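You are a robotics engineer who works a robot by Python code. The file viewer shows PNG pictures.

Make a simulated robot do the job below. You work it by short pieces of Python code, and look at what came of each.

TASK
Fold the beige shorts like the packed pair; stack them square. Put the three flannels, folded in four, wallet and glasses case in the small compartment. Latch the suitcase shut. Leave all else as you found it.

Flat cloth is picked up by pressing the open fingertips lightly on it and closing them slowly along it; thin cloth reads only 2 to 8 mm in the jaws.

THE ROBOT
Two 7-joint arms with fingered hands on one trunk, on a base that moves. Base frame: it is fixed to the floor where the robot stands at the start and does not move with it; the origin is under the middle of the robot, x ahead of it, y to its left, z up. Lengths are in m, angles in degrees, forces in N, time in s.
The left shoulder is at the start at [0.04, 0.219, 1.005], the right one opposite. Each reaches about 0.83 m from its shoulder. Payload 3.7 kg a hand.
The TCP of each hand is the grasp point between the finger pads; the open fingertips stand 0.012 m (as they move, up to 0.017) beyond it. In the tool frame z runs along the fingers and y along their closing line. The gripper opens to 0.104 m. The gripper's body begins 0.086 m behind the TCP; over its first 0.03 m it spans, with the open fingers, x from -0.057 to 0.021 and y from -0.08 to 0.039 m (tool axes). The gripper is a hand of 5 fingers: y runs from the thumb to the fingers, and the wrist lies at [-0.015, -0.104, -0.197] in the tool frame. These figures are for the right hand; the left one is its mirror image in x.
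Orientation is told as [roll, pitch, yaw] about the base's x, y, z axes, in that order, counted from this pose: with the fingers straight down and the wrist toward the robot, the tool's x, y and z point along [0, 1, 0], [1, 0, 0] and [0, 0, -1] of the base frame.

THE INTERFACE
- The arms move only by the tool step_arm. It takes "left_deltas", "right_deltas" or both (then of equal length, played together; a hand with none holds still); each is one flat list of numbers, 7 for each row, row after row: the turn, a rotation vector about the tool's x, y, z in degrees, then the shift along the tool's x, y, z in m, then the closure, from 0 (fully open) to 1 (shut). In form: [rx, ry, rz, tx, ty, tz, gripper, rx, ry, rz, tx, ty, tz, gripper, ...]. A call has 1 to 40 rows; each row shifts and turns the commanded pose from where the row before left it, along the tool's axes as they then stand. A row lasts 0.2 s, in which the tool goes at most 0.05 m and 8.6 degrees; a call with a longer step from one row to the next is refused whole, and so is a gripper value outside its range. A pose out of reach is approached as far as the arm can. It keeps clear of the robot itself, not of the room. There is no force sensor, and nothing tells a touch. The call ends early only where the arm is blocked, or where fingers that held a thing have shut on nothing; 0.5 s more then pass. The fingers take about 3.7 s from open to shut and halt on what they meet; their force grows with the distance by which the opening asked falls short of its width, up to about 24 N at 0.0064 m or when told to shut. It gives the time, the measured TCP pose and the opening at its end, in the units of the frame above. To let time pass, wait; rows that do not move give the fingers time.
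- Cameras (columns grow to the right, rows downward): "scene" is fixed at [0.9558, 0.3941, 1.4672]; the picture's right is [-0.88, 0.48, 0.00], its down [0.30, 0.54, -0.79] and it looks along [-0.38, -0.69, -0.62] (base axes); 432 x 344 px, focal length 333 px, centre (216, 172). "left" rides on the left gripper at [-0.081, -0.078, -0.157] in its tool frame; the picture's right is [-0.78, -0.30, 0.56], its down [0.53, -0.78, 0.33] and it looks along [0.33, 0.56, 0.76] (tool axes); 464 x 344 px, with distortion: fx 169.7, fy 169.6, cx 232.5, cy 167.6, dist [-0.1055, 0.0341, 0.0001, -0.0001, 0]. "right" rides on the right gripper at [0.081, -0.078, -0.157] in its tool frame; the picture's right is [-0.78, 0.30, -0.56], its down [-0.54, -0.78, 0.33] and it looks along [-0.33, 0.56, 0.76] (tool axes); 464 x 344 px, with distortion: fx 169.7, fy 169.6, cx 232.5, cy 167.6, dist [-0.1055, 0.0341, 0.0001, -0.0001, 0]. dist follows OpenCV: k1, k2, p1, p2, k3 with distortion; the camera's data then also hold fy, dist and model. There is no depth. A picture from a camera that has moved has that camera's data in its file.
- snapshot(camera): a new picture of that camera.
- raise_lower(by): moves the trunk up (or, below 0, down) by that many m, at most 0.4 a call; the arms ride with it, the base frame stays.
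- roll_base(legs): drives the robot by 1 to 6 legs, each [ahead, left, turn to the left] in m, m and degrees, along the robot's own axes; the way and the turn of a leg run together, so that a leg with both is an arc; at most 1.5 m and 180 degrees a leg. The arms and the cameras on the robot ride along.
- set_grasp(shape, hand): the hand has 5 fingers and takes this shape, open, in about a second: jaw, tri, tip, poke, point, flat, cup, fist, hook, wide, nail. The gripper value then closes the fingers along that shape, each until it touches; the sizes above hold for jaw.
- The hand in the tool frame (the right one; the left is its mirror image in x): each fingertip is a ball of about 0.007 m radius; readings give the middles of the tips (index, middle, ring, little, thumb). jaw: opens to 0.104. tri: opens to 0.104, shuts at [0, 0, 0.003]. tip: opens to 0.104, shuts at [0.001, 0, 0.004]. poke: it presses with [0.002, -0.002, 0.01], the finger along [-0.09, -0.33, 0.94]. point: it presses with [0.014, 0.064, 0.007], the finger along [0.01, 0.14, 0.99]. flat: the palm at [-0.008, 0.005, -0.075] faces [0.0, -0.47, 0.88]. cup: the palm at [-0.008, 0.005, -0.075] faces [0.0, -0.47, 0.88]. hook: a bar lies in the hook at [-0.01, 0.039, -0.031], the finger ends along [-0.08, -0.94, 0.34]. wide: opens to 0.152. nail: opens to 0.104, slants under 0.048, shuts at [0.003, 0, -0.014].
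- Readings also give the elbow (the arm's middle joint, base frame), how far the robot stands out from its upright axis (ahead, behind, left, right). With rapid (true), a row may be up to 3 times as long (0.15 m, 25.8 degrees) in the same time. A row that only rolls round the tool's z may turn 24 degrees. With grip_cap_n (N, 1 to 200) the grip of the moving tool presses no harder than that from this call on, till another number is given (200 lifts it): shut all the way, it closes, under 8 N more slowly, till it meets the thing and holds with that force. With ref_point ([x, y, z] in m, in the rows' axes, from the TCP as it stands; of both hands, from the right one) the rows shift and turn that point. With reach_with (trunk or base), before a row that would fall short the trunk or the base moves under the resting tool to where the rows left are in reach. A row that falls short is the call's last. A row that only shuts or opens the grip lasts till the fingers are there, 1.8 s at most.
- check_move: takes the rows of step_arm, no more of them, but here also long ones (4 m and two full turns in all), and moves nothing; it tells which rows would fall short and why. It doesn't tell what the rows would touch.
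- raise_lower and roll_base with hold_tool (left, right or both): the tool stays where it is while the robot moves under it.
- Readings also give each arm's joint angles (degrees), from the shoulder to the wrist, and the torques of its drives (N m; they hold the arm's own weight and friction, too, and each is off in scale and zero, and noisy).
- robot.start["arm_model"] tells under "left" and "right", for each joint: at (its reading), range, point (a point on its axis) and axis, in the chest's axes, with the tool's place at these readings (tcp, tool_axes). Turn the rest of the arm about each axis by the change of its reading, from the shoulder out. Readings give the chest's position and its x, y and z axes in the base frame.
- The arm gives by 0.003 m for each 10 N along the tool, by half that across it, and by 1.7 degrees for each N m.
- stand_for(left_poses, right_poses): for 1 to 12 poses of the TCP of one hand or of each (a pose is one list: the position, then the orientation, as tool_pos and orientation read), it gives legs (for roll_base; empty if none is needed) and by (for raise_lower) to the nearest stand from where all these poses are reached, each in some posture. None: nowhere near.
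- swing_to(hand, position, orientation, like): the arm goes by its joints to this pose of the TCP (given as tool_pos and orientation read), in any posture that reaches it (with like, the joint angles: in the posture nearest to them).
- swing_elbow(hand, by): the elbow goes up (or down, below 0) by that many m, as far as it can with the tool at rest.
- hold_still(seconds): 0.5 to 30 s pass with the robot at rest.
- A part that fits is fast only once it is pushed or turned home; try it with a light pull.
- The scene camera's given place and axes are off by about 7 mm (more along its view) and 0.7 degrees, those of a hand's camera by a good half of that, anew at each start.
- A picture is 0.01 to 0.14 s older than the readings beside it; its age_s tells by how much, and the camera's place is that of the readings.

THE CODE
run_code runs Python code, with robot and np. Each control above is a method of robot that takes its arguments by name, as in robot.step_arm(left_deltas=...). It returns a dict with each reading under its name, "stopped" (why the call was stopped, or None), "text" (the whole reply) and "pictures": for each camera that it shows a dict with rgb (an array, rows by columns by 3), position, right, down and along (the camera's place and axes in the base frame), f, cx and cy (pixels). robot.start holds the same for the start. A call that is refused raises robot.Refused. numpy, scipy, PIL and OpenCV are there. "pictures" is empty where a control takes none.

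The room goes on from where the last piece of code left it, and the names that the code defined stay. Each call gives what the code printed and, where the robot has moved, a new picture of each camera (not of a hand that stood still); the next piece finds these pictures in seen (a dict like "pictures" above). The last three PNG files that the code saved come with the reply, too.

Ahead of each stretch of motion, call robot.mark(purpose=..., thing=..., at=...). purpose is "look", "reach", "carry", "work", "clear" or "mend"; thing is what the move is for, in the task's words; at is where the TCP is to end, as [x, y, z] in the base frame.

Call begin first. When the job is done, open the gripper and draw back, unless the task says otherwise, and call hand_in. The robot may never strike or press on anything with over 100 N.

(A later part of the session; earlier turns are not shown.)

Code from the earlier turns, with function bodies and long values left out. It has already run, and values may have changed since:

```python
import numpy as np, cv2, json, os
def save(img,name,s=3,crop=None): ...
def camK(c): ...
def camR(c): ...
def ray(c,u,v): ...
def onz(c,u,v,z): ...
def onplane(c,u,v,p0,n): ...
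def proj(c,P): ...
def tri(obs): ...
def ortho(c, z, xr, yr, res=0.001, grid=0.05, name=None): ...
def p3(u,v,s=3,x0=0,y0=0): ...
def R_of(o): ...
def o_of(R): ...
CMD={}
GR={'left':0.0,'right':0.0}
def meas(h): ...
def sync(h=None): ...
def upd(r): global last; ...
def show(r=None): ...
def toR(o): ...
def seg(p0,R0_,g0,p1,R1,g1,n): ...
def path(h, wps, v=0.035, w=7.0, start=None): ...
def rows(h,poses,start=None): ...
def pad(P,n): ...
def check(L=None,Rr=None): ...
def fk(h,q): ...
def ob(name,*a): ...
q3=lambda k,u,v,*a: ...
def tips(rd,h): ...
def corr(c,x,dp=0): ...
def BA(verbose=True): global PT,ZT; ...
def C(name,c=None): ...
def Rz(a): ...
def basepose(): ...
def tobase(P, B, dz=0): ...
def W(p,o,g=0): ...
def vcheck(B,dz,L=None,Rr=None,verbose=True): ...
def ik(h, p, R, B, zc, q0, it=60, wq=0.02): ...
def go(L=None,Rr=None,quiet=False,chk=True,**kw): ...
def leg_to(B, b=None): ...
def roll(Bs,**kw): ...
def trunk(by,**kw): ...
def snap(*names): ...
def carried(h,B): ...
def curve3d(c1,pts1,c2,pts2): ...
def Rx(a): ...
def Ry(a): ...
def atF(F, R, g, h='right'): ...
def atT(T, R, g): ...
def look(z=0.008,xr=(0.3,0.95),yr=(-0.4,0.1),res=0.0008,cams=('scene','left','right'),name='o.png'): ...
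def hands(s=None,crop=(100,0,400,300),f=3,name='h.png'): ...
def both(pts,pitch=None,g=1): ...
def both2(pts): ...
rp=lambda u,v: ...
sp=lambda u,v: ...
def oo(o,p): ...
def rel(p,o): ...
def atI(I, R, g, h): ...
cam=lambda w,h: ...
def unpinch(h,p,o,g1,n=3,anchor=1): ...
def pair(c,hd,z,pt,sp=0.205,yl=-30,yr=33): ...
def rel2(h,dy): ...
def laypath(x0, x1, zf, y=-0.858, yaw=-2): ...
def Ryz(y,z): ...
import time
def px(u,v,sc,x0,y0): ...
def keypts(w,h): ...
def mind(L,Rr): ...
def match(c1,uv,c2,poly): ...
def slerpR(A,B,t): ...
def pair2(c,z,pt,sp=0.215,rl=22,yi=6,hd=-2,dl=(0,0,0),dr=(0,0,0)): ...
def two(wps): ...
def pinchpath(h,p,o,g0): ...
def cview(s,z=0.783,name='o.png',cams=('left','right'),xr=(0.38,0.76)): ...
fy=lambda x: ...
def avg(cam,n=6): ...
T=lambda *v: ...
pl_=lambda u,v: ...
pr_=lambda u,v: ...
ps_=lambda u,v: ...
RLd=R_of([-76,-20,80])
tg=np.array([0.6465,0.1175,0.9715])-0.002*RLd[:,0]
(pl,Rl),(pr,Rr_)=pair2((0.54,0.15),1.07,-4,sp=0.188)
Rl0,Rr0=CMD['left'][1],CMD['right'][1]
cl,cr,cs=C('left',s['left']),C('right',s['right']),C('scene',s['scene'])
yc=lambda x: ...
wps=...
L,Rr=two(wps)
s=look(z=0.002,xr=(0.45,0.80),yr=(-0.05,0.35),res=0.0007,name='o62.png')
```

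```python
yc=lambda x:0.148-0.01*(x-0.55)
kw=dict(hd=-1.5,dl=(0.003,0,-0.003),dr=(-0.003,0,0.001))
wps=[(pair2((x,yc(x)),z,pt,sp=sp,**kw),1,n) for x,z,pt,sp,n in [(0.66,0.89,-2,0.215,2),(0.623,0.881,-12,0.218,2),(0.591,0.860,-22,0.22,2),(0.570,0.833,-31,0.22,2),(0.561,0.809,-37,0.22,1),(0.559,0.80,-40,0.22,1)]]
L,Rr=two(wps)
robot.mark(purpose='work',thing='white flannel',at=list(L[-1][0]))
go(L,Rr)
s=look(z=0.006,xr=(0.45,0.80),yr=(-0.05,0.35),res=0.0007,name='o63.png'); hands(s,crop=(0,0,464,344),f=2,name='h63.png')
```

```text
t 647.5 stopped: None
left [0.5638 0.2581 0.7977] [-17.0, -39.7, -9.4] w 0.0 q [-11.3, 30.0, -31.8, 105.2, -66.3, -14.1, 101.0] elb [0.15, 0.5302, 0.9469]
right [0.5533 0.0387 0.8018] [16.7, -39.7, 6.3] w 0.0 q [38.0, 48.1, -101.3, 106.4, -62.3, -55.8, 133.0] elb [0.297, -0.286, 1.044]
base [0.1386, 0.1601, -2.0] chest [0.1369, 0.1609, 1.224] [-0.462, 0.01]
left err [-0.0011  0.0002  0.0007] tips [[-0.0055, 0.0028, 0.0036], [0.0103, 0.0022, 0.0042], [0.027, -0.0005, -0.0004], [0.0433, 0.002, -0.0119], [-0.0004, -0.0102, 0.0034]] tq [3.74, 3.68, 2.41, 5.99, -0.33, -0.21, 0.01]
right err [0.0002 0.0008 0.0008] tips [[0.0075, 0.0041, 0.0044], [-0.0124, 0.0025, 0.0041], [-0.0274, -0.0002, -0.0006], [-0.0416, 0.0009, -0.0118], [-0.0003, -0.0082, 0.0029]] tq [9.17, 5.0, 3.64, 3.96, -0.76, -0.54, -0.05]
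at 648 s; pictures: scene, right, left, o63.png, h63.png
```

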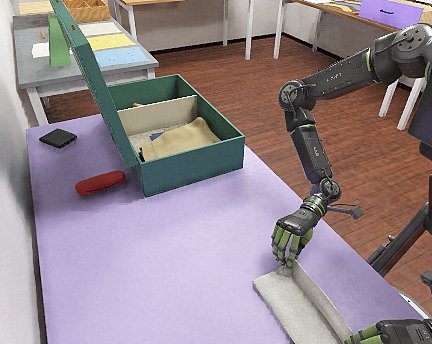

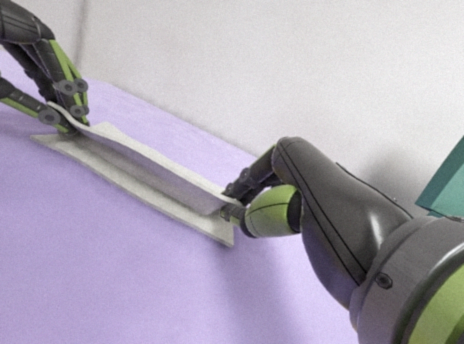

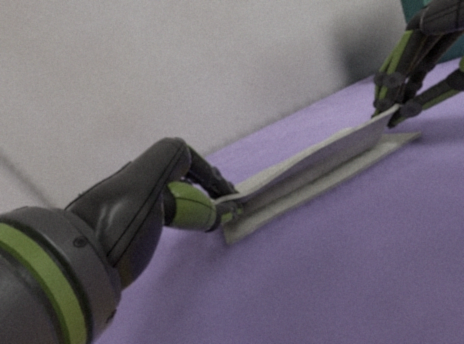

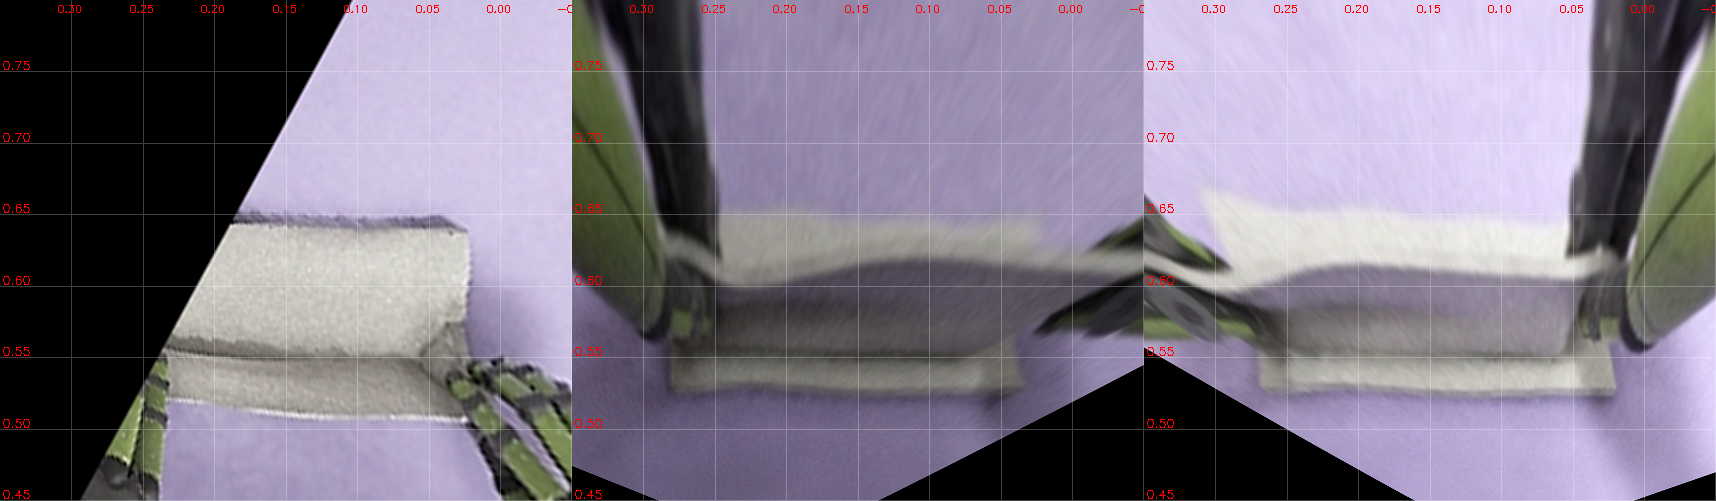

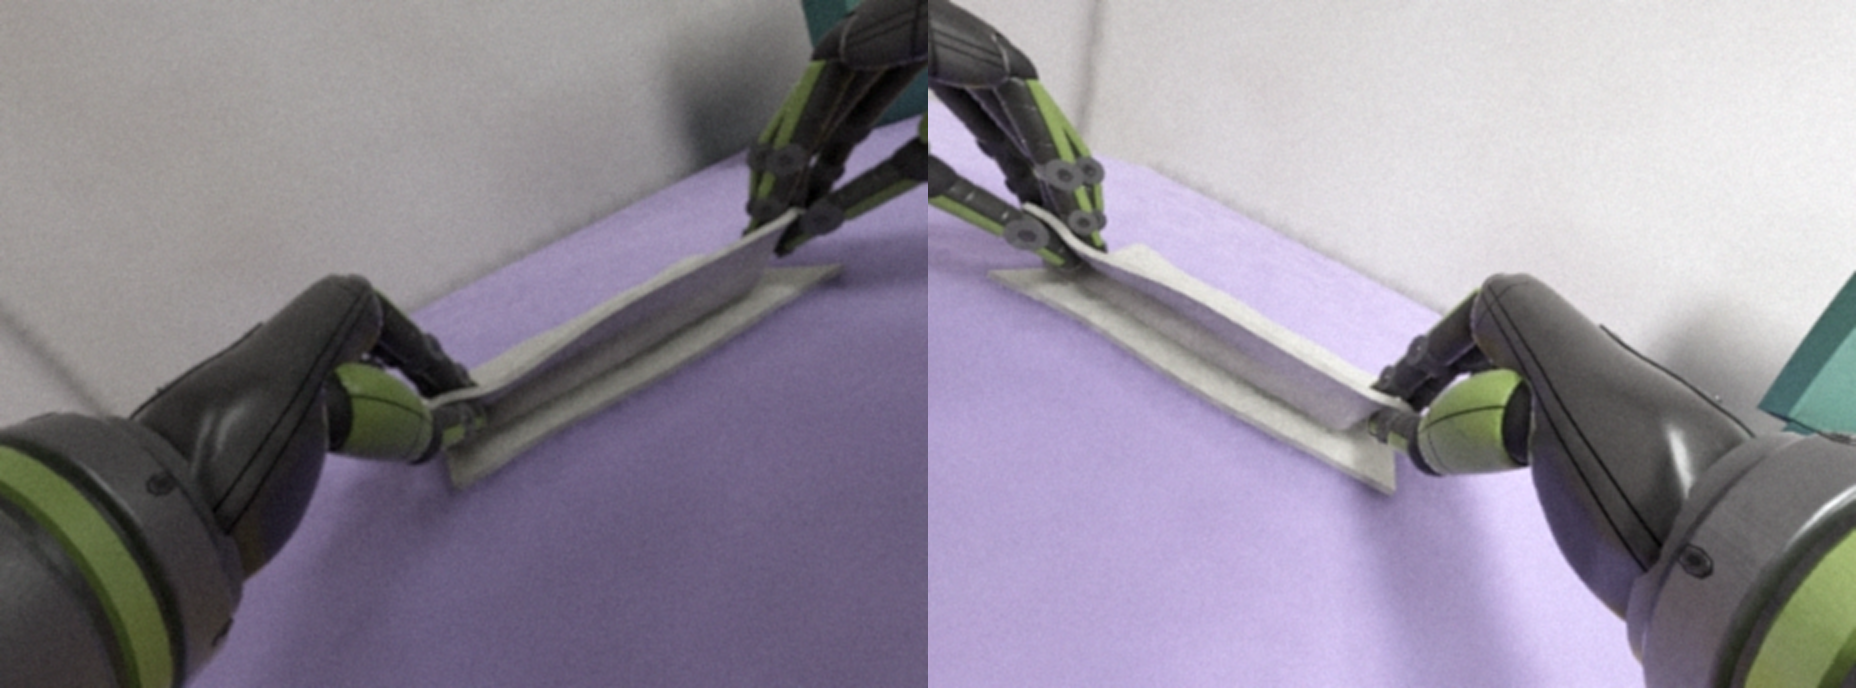

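```python
wps=[(pair2((x,yc(x)),z,pt,sp=0.22,**kw),1,n) for x,z,pt,n in [(0.575,0.83,-32,2),(0.61,0.862,-22,2),(0.655,0.876,-12,2),(0.682,0.872,-8,1),(0.655,0.871,-12,1),(0.62,0.859,-20,2),(0.59,0.839,-28,2),(0.57,0.817,-35,1),(0.558,0.80,-40,1)]]
L,Rr=two(wps)
robot.mark(purpose='mend',thing='white flannel',at=list(L[-1][0]))
go(L,Rr)
s=look(z=0.006,xr=(0.45,0.80),yr=(-0.05,0.35),res=0.0007,name='o64.png'); hands(s,crop=(0,0,464,344),f=2,name='h64.png')
```

```text
t 652.6 stopped: None
left [0.5637 0.2579 0.7989] [-17.4, -39.7, -8.9] w 0.0 q [-10.6, 31.0, -33.2, 105.4, -67.4, -15.6, 103.4] elb [0.1541, 0.5339, 0.949]
right [0.5524 0.0383 0.8019] [16.6, -39.8, 6.3] w 0.0 q [35.9, 48.4, -98.7, 106.6, -63.0, -54.7, 132.1] elb [0.29, -0.2869, 1.0399]
base [0.1386, 0.1601, -2.0] chest [0.137, 0.1609, 1.224] [-0.462, 0.01]
left err [-0.0002  0.      0.0019] tips [[-0.0055, 0.0028, 0.0036], [0.0115, 0.0022, 0.0035], [0.027, -0.0005, -0.0004], [0.0433, 0.002, -0.0119], [-0.0004, -0.0102, 0.0034]] tq [4.34, 3.95, 1.95, 6.21, -0.29, -0.21, -0.01]
right err [0.0003 0.0003 0.0009] tips [[0.0067, 0.0038, 0.0042], [-0.0124, 0.0025, 0.0041], [-0.0274, -0.0002, -0.0006], [-0.0416, 0.0009, -0.0118], [-0.0003, -0.0082, 0.0029]] tq [9.1, 5.31, 3.46, 3.88, -0.8, -0.58, -0.06]
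at 653 s; pictures: scene, o64.png, h64.png
```

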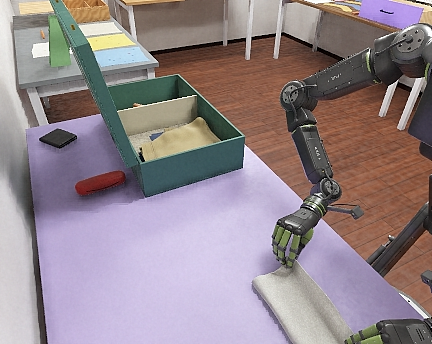

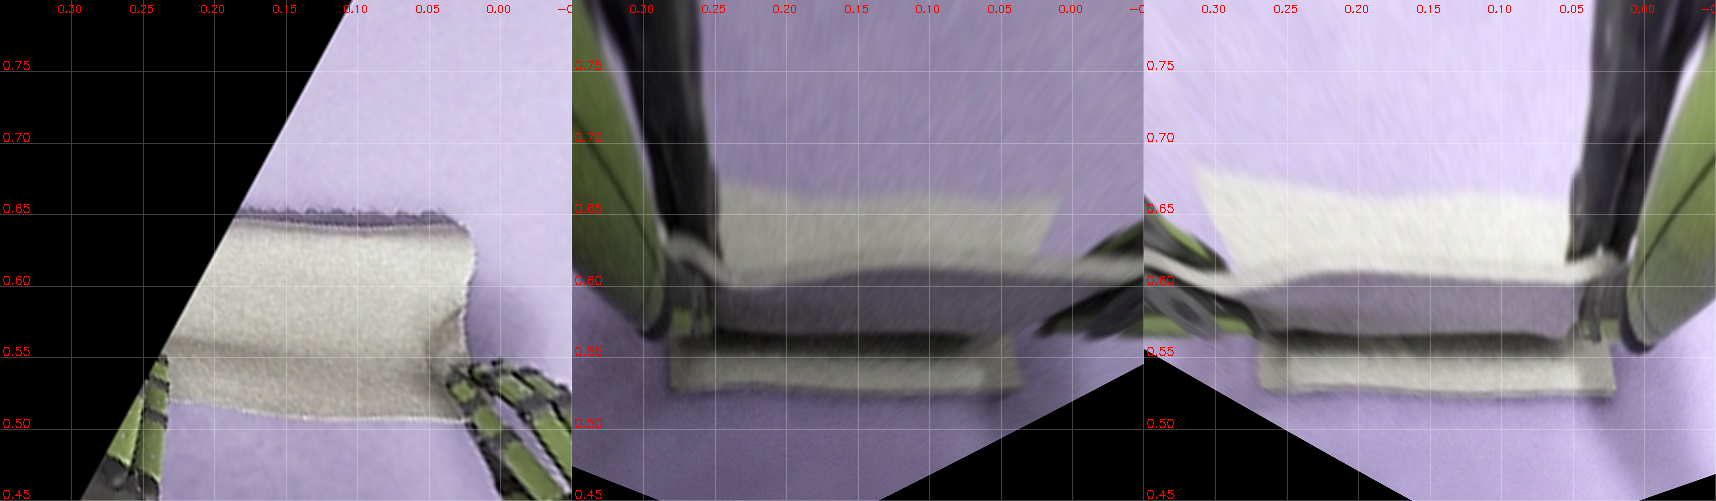

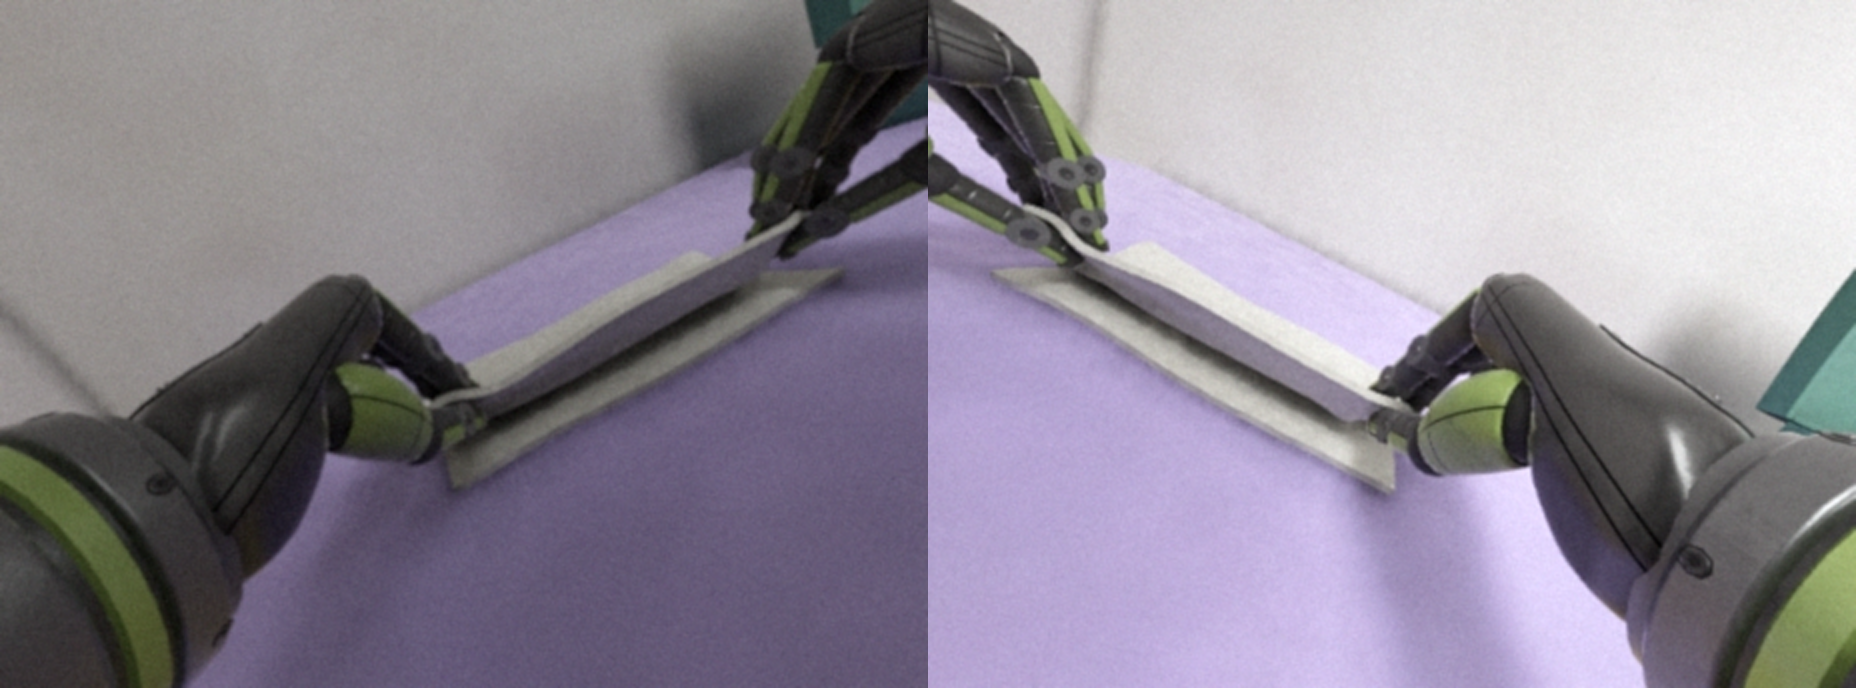

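```python
robot.mark(purpose='clear',thing='white flannel',at=[0.54,0.29,0.90])
c=(0.564,yc(0.564))
w0=pair2(c,0.796,-42,sp=0.22,**kw)
wps=[(w0,1,1),(w0,0.72,1),(pair2((0.548,c[1]),0.802,-40,sp=0.27,hd=-1.5),0.68,2),(pair2((0.53,c[1]),0.83,-34,sp=0.31,hd=-1.5),0.6,2),(pair2((0.535,c[1]),0.90,-15,sp=0.32,rl=10,hd=-1.5),0.45,4)]
L,Rr=two(wps)
go(L,Rr)
s=look(z=0.006,xr=(0.45,0.80),yr=(-0.05,0.35),res=0.0007,name='o65.png'); hands(s,crop=(0,0,464,344),f=2,name='h65.png')
```

```text
t 657.1 stopped: None
left [0.5402 0.309  0.9002] [-8.6, -15.1, -7.8] w 0.0554 q [17.5, 56.9, -50.4, 135.6, 4.8, -61.7, 69.3] elb [0.26, 0.6339, 1.051]
right [ 0.531  -0.0115  0.9002] [8.5, -15.0, 4.6] w 0.0554 q [60.2, 62.8, -98.7, 135.2, 0.0, -60.1, 95.1] elb [0.2991, -0.3369, 1.1419]
base [0.1386, 0.1601, -2.0] chest [0.1376, 0.1611, 1.2247] [-0.462, 0.01]
left err [0.001  0.0012 0.0002] tips [[-0.0067, 0.0352, 0.0041], [0.0105, 0.0363, 0.0035], [0.028, 0.0351, -0.0002], [0.0419, 0.0381, -0.0124], [0.0002, -0.0367, 0.0028]] tq [6.65, 5.88, 4.2, 4.3, -0.76, 0.63, 0.04]
right err [0.0002 0.0006 0.0002] tips [[0.0058, 0.036, 0.0038], [-0.0109, 0.0363, 0.0042], [-0.0267, 0.0356, 0.0004], [-0.043, 0.0379, -0.0127], [-0.0005, -0.0366, 0.0027]] tq [9.1, 2.99, 4.47, 3.26, -0.95, 0.21, 0.01]
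at 657 s; pictures: scene, right, left, o65.png, h65.png
```

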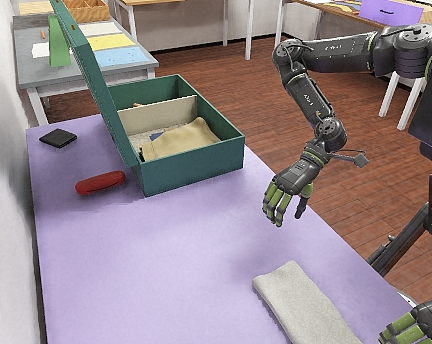

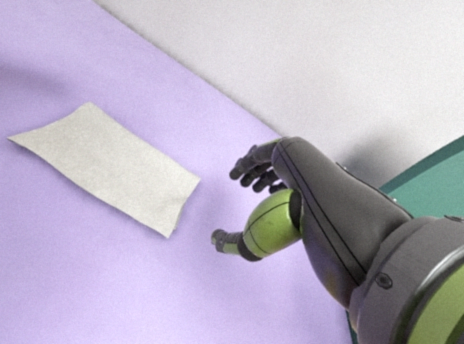

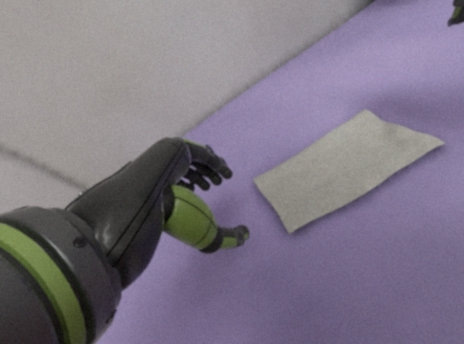

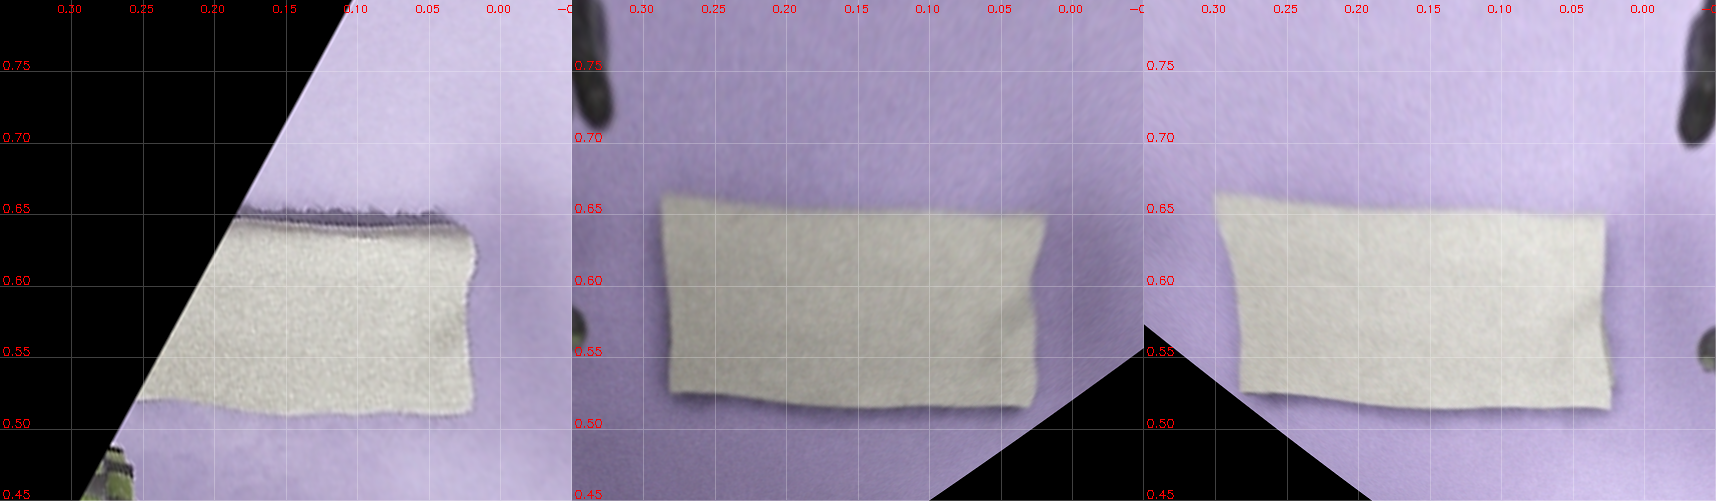

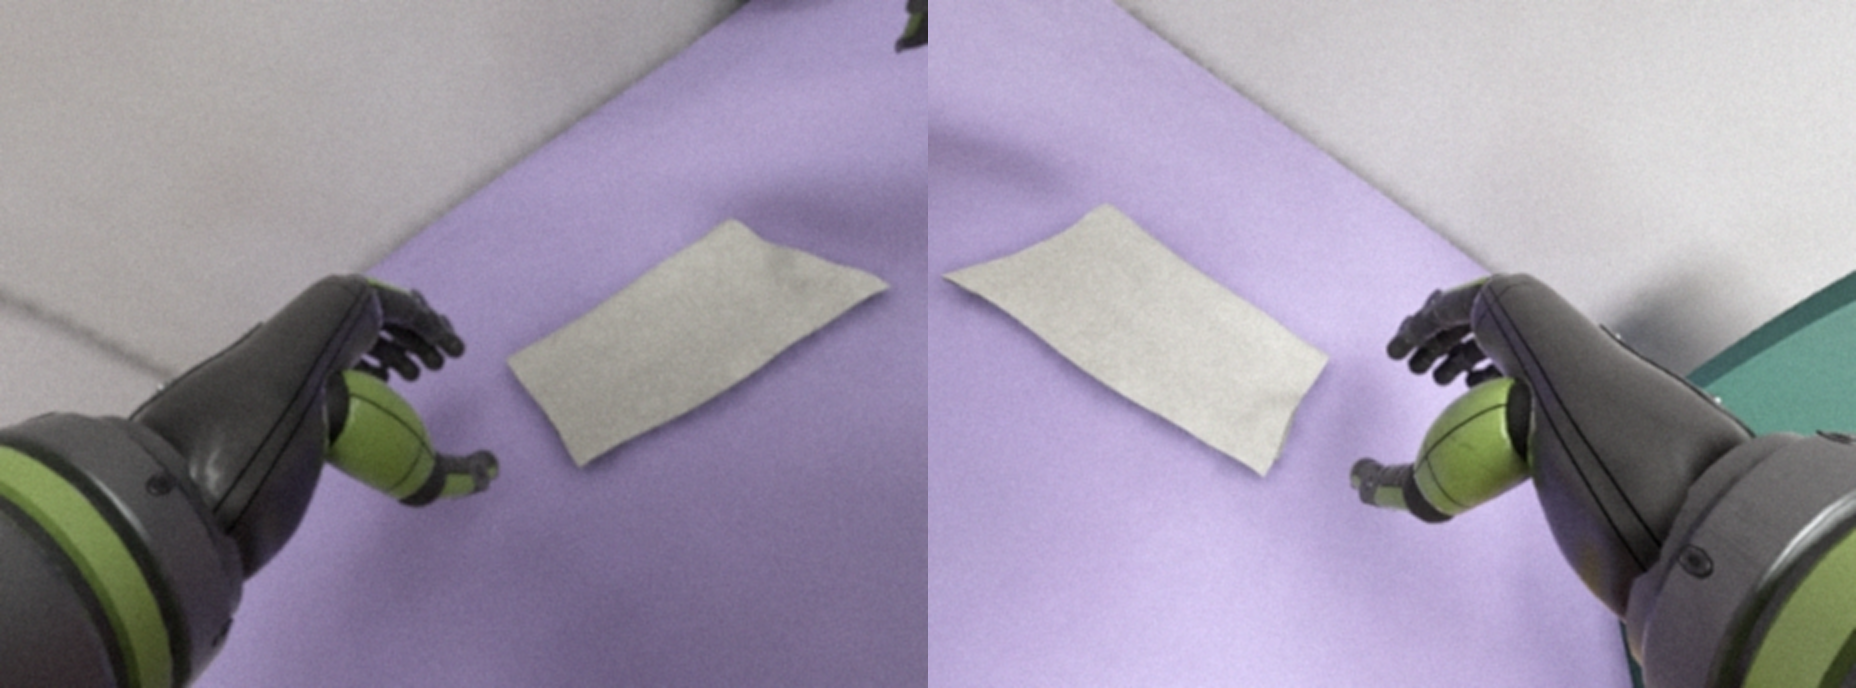

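```python
import inspect
print(basepose()); print(meas('left'),meas('right'))
s=snap('scene','left','right')
save(s['scene']['rgb'],'sc_200.png',3)
```

```text
[ 0.1386  0.1601 -2.    ]
(array([0.5402, 0.309 , 0.9002]), array([[ 0.1728,  0.9565,  0.2349],
       [ 0.9743, -0.131 , -0.1831],
       [-0.1444,  0.2605, -0.9546]])) (array([ 0.531 , -0.0115,  0.9002]), array([[-0.1175,  0.9628,  0.2433],
       [ 0.9828,  0.0775,  0.1679],
       [ 0.1428,  0.2588, -0.9553]]))
at 657 s; pictures: sc_200.png
```

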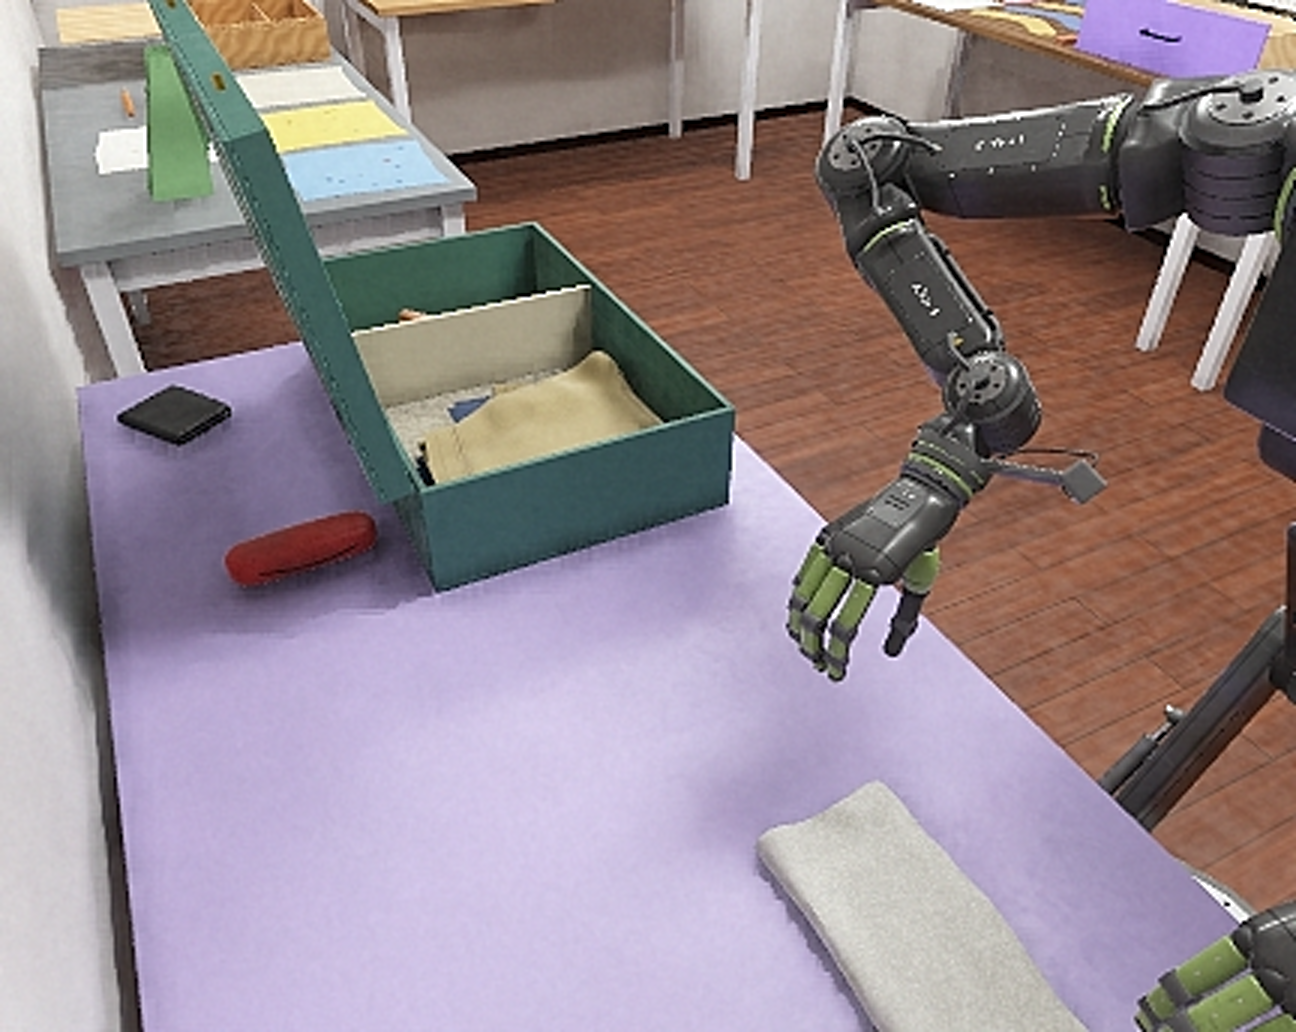

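```python
s=look(0.006,(0.42,0.76),(-0.04,0.36),0.0007,name='o_201.png')
hands(s,(0,0,464,344),2,'h_201.png')
```

```text
at 657 s; pictures: o_201.png, h_201.png
```

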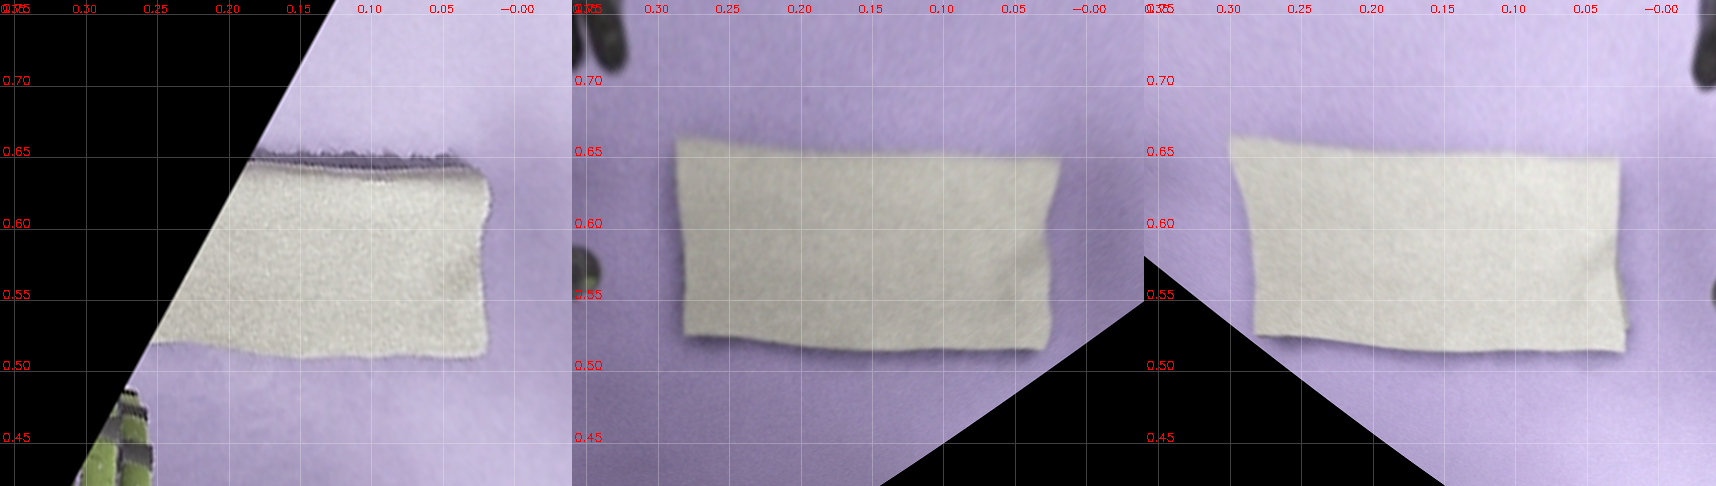

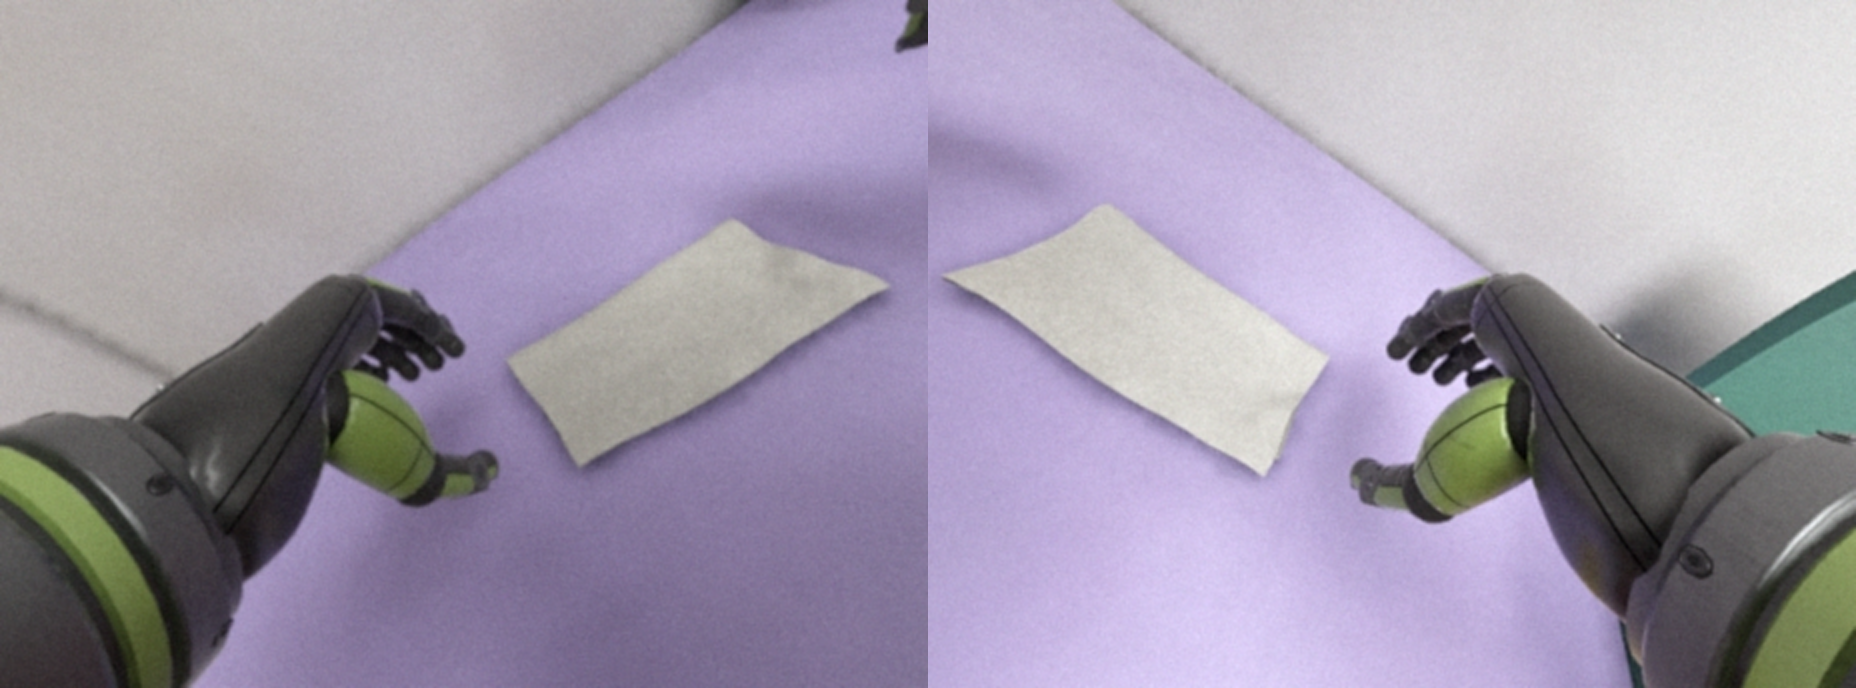

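```python
L=path('left',[((0.565,0.157,0.835),[0,0,-92],0.35)],v=0.03,w=7.5)
Rr=path('right',[((0.60,-0.116,1.09),[0,-20,0],0.45,len(L))])
print(len(L),mind(L,Rr))
print(check(L,Rr))
robot.mark(purpose='reach',thing='white flannel',at=[0.565,0.157,0.7775])
go(L,Rr,grip_cap_n=200)
s=look(0.006,(0.42,0.76),(-0.04,0.36),0.0007,name='o_202.png')
```

```text
12 [(0.237, 0.317), (0.245, 0.315), (0.254, 0.315), (0.264, 0.316), (0.275, 0.319), (0.286, 0.323), (0.295, 0.329), (0.294, 0.336), (0.296, 0.344), (0.301, 0.353), (0.307, 0.364), (0.316, 0.375)]
every row is in reach
left fingertips at the last pose, as now bent (base frame): [[0.558, 0.123, 0.832], [0.575, 0.121, 0.832], [0.592, 0.121, 0.836], [0.606, 0.118, 0.848], [0.566, 0.194, 0.833]]
right fingertips at the last pose, as now bent (base frame): [[0.635, -0.109, 1.099], [0.635, -0.126, 1.099], [0.633, -0.142, 1.103], [0.631, -0.158, 1.115], [0.567, -0.115, 1.076]]
{'stopped': None, 'text': 'every row is in reach\nleft fingertips at the last pose, as now bent (base frame): [[0.558, 0.123, 0.832], [0.575, 0.121, 0.832], [0.592, 0.121, 0.836], [0.606, 0.118, 0.848], [0.566, 0.194, 0.833]]\nright fingertips at the last pose, as now bent (base frame): [[0.635, -0.109, 1.099], [0.635, -0.126, 1.099], [0.633, -0.142, 1.103], [0.631, -0.158, 1.115], [0.567, -0.115, 1.076]]', 'every row is in reach': '', 'left fingertips at the last pose, as now bent (base frame)': [[0.558, 0.123, 0.832], [0.575, 0.121, 0.832], [0.592, 0.121, 0.836], [0.606, 0.118, 0.848], [0.566, 0.194, 0.833]], 'right fingertips at the last pose, as now bent (base frame)': [[0.635, -0.109, 1.099], [0.635, -0.126, 1.099], [0.633, -0.142, 1.103], [0.631, -0.158, 1.115], [0.567, -0.115, 1.076]], 'pictures': {}}
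t 660.1 stopped: None
left [0.5656 0.1577 0.8355] [-0.1, -0.1, -91.9] w 0.065 q [60.0, 30.0, -83.3, 90.8, 86.1, -50.5, -38.3] elb [0.4358, 0.512, 1.0841]
right [ 0.5996 -0.1151  1.0912] [-0.3, -20.0, 0.3] w 0.0554 q [89.3, 75.5, -85.0, 134.7, 41.7, -65.0, 67.6] elb [0.257, -0.3639, 1.225]
base [0.1386, 0.1601, -2.0] chest [0.1384, 0.1605, 1.2241] [-0.462, 0.01]
left err [0.0006 0.0007 0.0005] tips [[-0.0062, 0.0398, 0.0046], [0.0108, 0.0404, 0.0044], [0.0275, 0.041, 0.0], [0.043, 0.0427, -0.0123], [-0.0005, -0.0417, 0.003]] tq [13.03, 0.91, 6.03, 2.97, 0.28, 0.74, 0.12]
right err [-0.0004  0.0009  0.0012] tips [[0.0058, 0.036, 0.0038], [-0.0109, 0.0363, 0.0042], [-0.0267, 0.0356, 0.0004], [-0.043, 0.0379, -0.0127], [-0.0005, -0.0366, 0.0027]] tq [9.28, 0.63, 5.57, -0.35, -0.85, 0.53, -0.05]
at 660 s; pictures: scene, right, left, o_202.png
```

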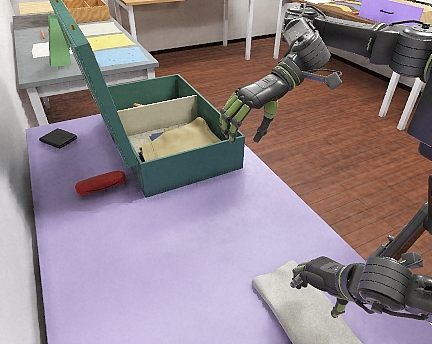

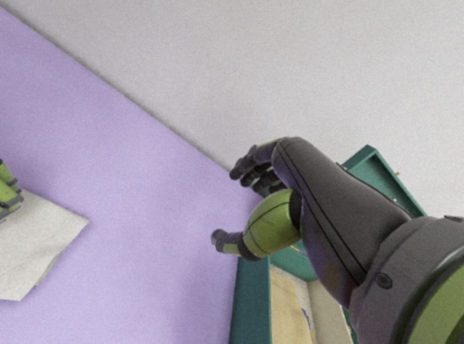

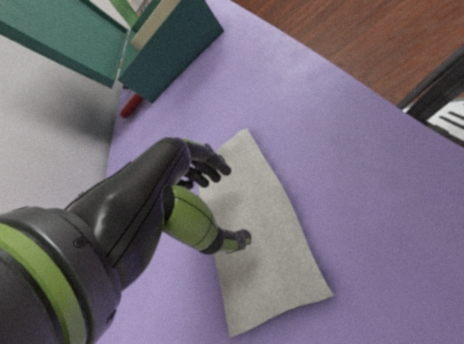

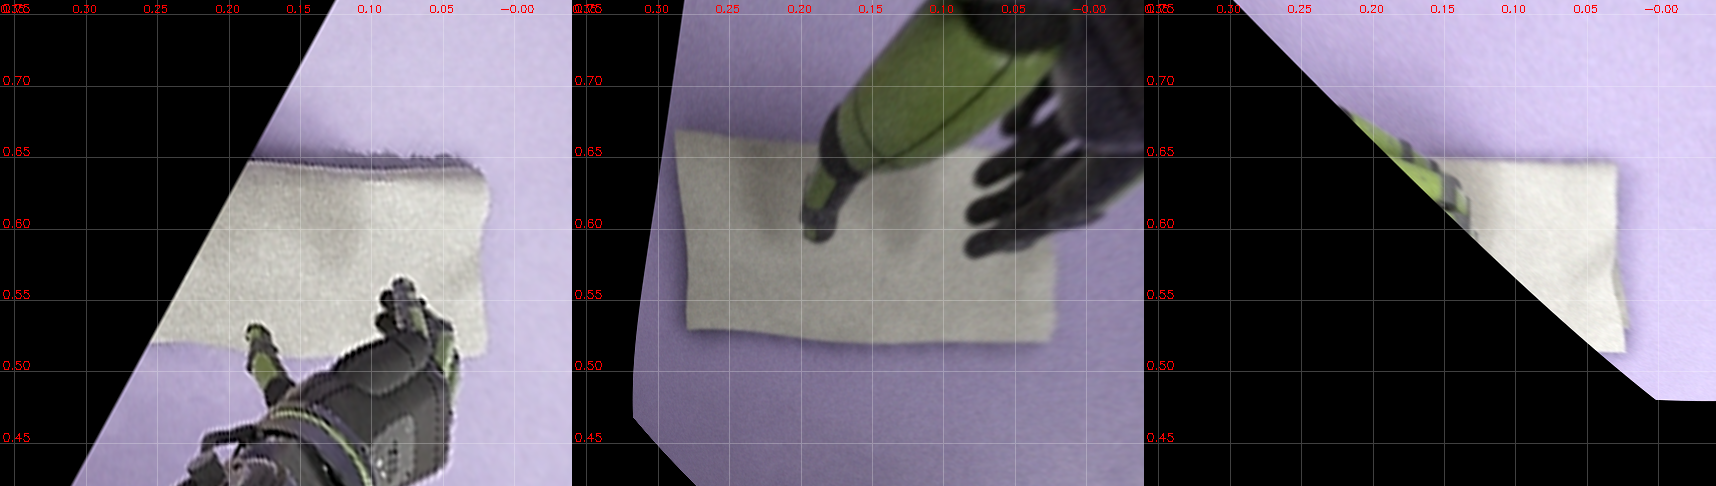

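```python
p=(0.569,0.1545,0.7775); o=[0,0,-92]
L=pinchpath('left',p,o,0.35)
go(L,None,grip_cap_n=200)
robot.mark(purpose='work',thing='white flannel',at=[0.569,0.1545,0.94])
L=path('left',[((p[0],p[1],0.80),o,1.0,3),((p[0],p[1],0.86),o,1.0,4),((p[0],p[1],0.94),o,1.0,4)])
go(L)
s=snap('scene','left','right')
save(s['scene']['rgb'],'sc_203.png',5,(220,180,432,344))
hands(s,(0,0,464,344),2,'h_203.png')
```

```text
t 663.5 stopped: None
left [0.5695 0.1524 0.7815] [0.0, -0.5, -91.9] w 0.0142 q [54.6, 26.3, -83.5, 82.0, 86.3, -46.7, -45.8] elb [0.428, 0.494, 1.0569]
right [ 0.5996 -0.1162  1.091 ] [-0.3, -20.0, 0.3] w 0.0554 q [89.2, 75.4, -85.0, 134.5, 41.6, -64.9, 67.5] elb [0.257, -0.3639, 1.225]
base [0.1386, 0.1601, -2.0] chest [0.1379, 0.1597, 1.2239] [-0.462, 0.01]
left err [ 0.0005 -0.0021  0.004 ] tips [[-0.005, 0.0144, 0.004], [0.0119, 0.0142, 0.0033], [0.0277, 0.012, 0.0012], [0.0427, 0.0123, -0.0126], [-0.0016, -0.0057, -0.0009]] tq [11.63, 2.08, 3.65, 1.5, -0.39, -0.1, -0.04]
t 667.0 stopped: None
left [0.5687 0.1551 0.9407] [-0.1, -0.1, -91.9] w 0.0003 q [69.9, 32.1, -79.2, 98.8, 90.7, -59.1, -29.7] elb [0.452, 0.522, 1.133]
right [ 0.6    -0.1161  1.0908] [-0.3, -20.0, 0.3] w 0.0554 q [89.1, 75.6, -85.0, 134.6, 41.5, -64.8, 67.6] elb [0.257, -0.3639, 1.225]
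base [0.1386, 0.1601, -2.0] chest [0.1387, 0.16, 1.2247] [-0.462, 0.01]
left err [-0.0003  0.0006  0.0007] tips [[-0.0039, 0.0117, 0.0053], [0.0115, 0.0093, 0.004], [0.0286, 0.0022, -0.0007], [0.043, 0.0043, -0.012], [0.0006, -0.0049, 0.0018]] tq [14.29, 0.53, 6.78, 2.26, 0.4, 0.63, 0.16]
at 668 s; pictures: scene, left, sc_203.png, h_203.png
```

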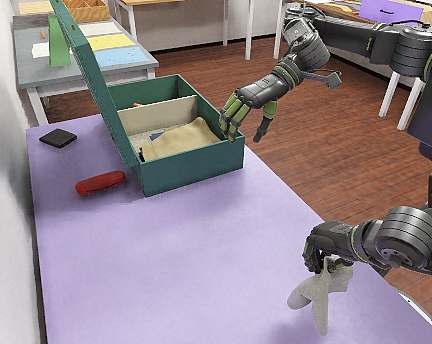

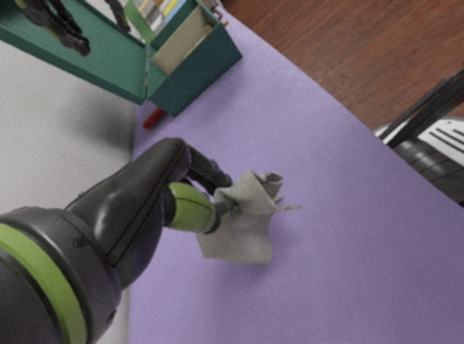

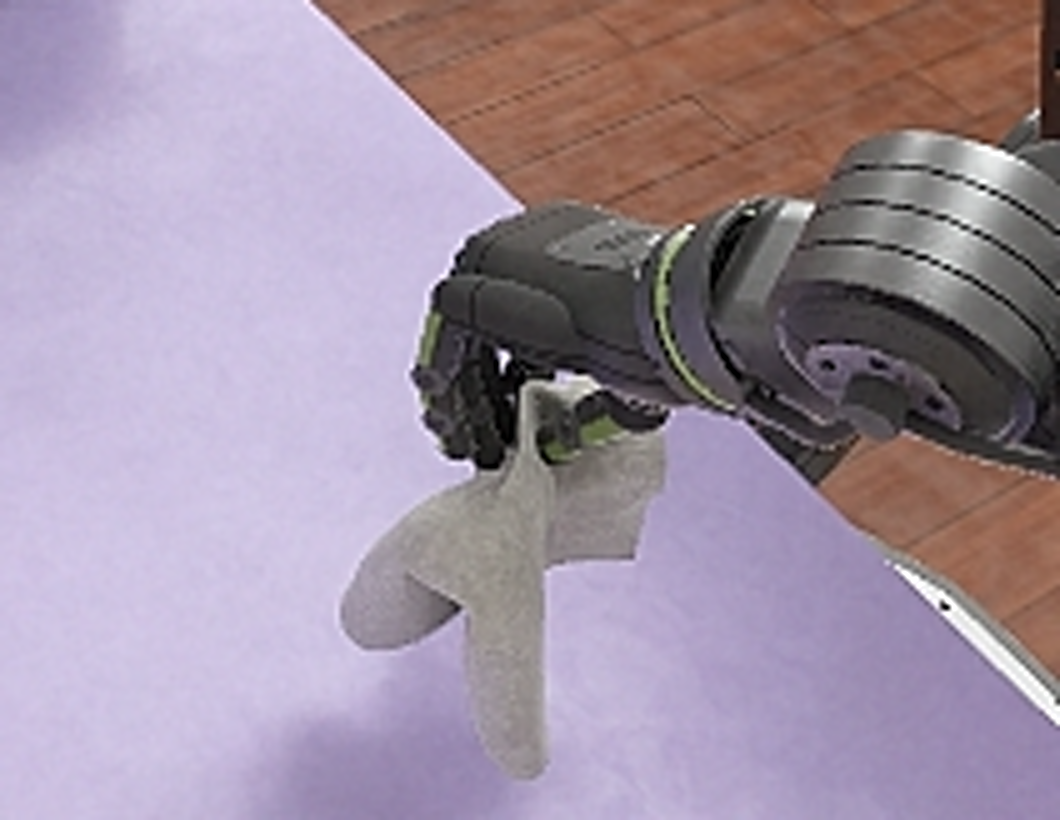

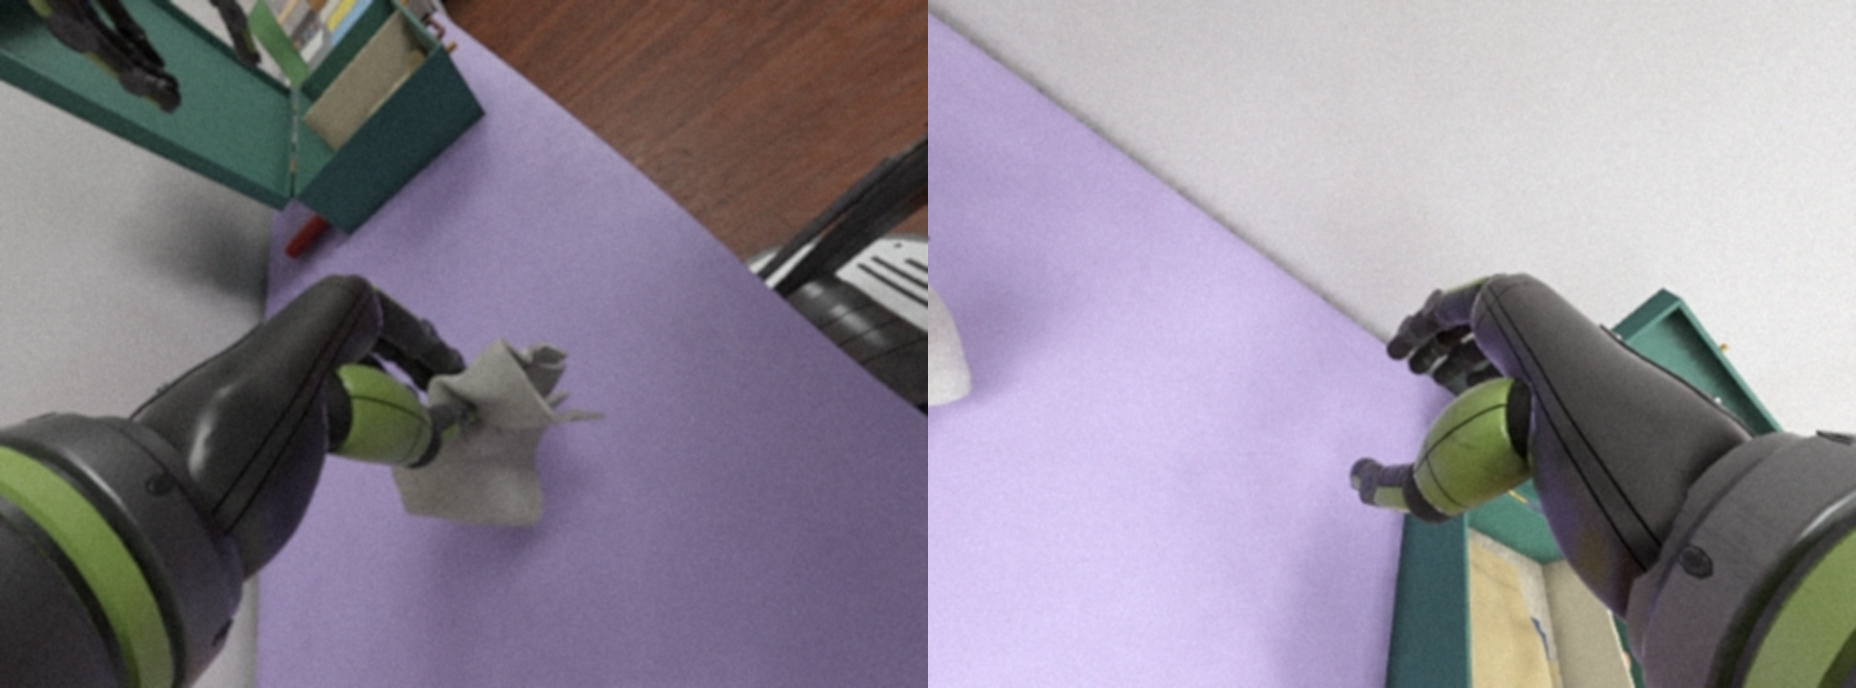

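```python
robot.mark(purpose='carry',thing='white flannel',at=[0.53,-0.865,1.06])
L=path('left',[((0.575,0.12,1.06),[0,0,-20],1.0,12)])
print(mind(L,[(*CMD['right'],GR['right'])]))
go(L)
s=snap('scene','left','right')
c=C('scene',s['scene']); print(proj(c,np.array([[0.575,0.12,1.0]])))
save(s['scene']['rgb'],'sc_204.png',6,(250,120,432,300))
hands(s,(0,0,464,344),2,'h_204.png')
```

```text
[(0.249, 0.304), (0.245, 0.296), (0.241, 0.29), (0.232, 0.283), (0.216, 0.276), (0.199, 0.27), (0.183, 0.264), (0.166, 0.259), (0.15, 0.253), (0.134, 0.248), (0.119, 0.244), (0.106, 0.239)]
t 670.9 stopped: None
left [0.575  0.1199 1.0605] [-0.1, 0.1, -19.9] w 0.0 q [83.0, 19.8, -76.2, 114.8, 53.0, -92.2, 71.2] elb [0.4899, 0.458, 1.193]
right [ 0.6001 -0.1162  1.0907] [-0.3, -20.0, 0.3] w 0.0554 q [89.1, 75.4, -85.1, 134.6, 41.4, -64.9, 67.7] elb [0.2571, -0.3639, 1.226]
base [0.1386, 0.1601, -2.0] chest [0.1388, 0.1593, 1.225] [-0.462, 0.01]
left err [ 0.     -0.0001  0.0005] tips [[-0.0033, 0.0078, 0.0055], [0.0119, 0.0108, 0.0058], [0.0284, 0.0025, 0.0006], [0.0429, 0.0031, -0.0126], [0.0055, -0.0059, 0.0019]] tq [14.63, -0.58, 6.27, 0.84, -0.68, 0.23, 0.12]
[[319.1463 234.1481]]
at 672 s; pictures: scene, left, sc_204.png, h_204.png
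```

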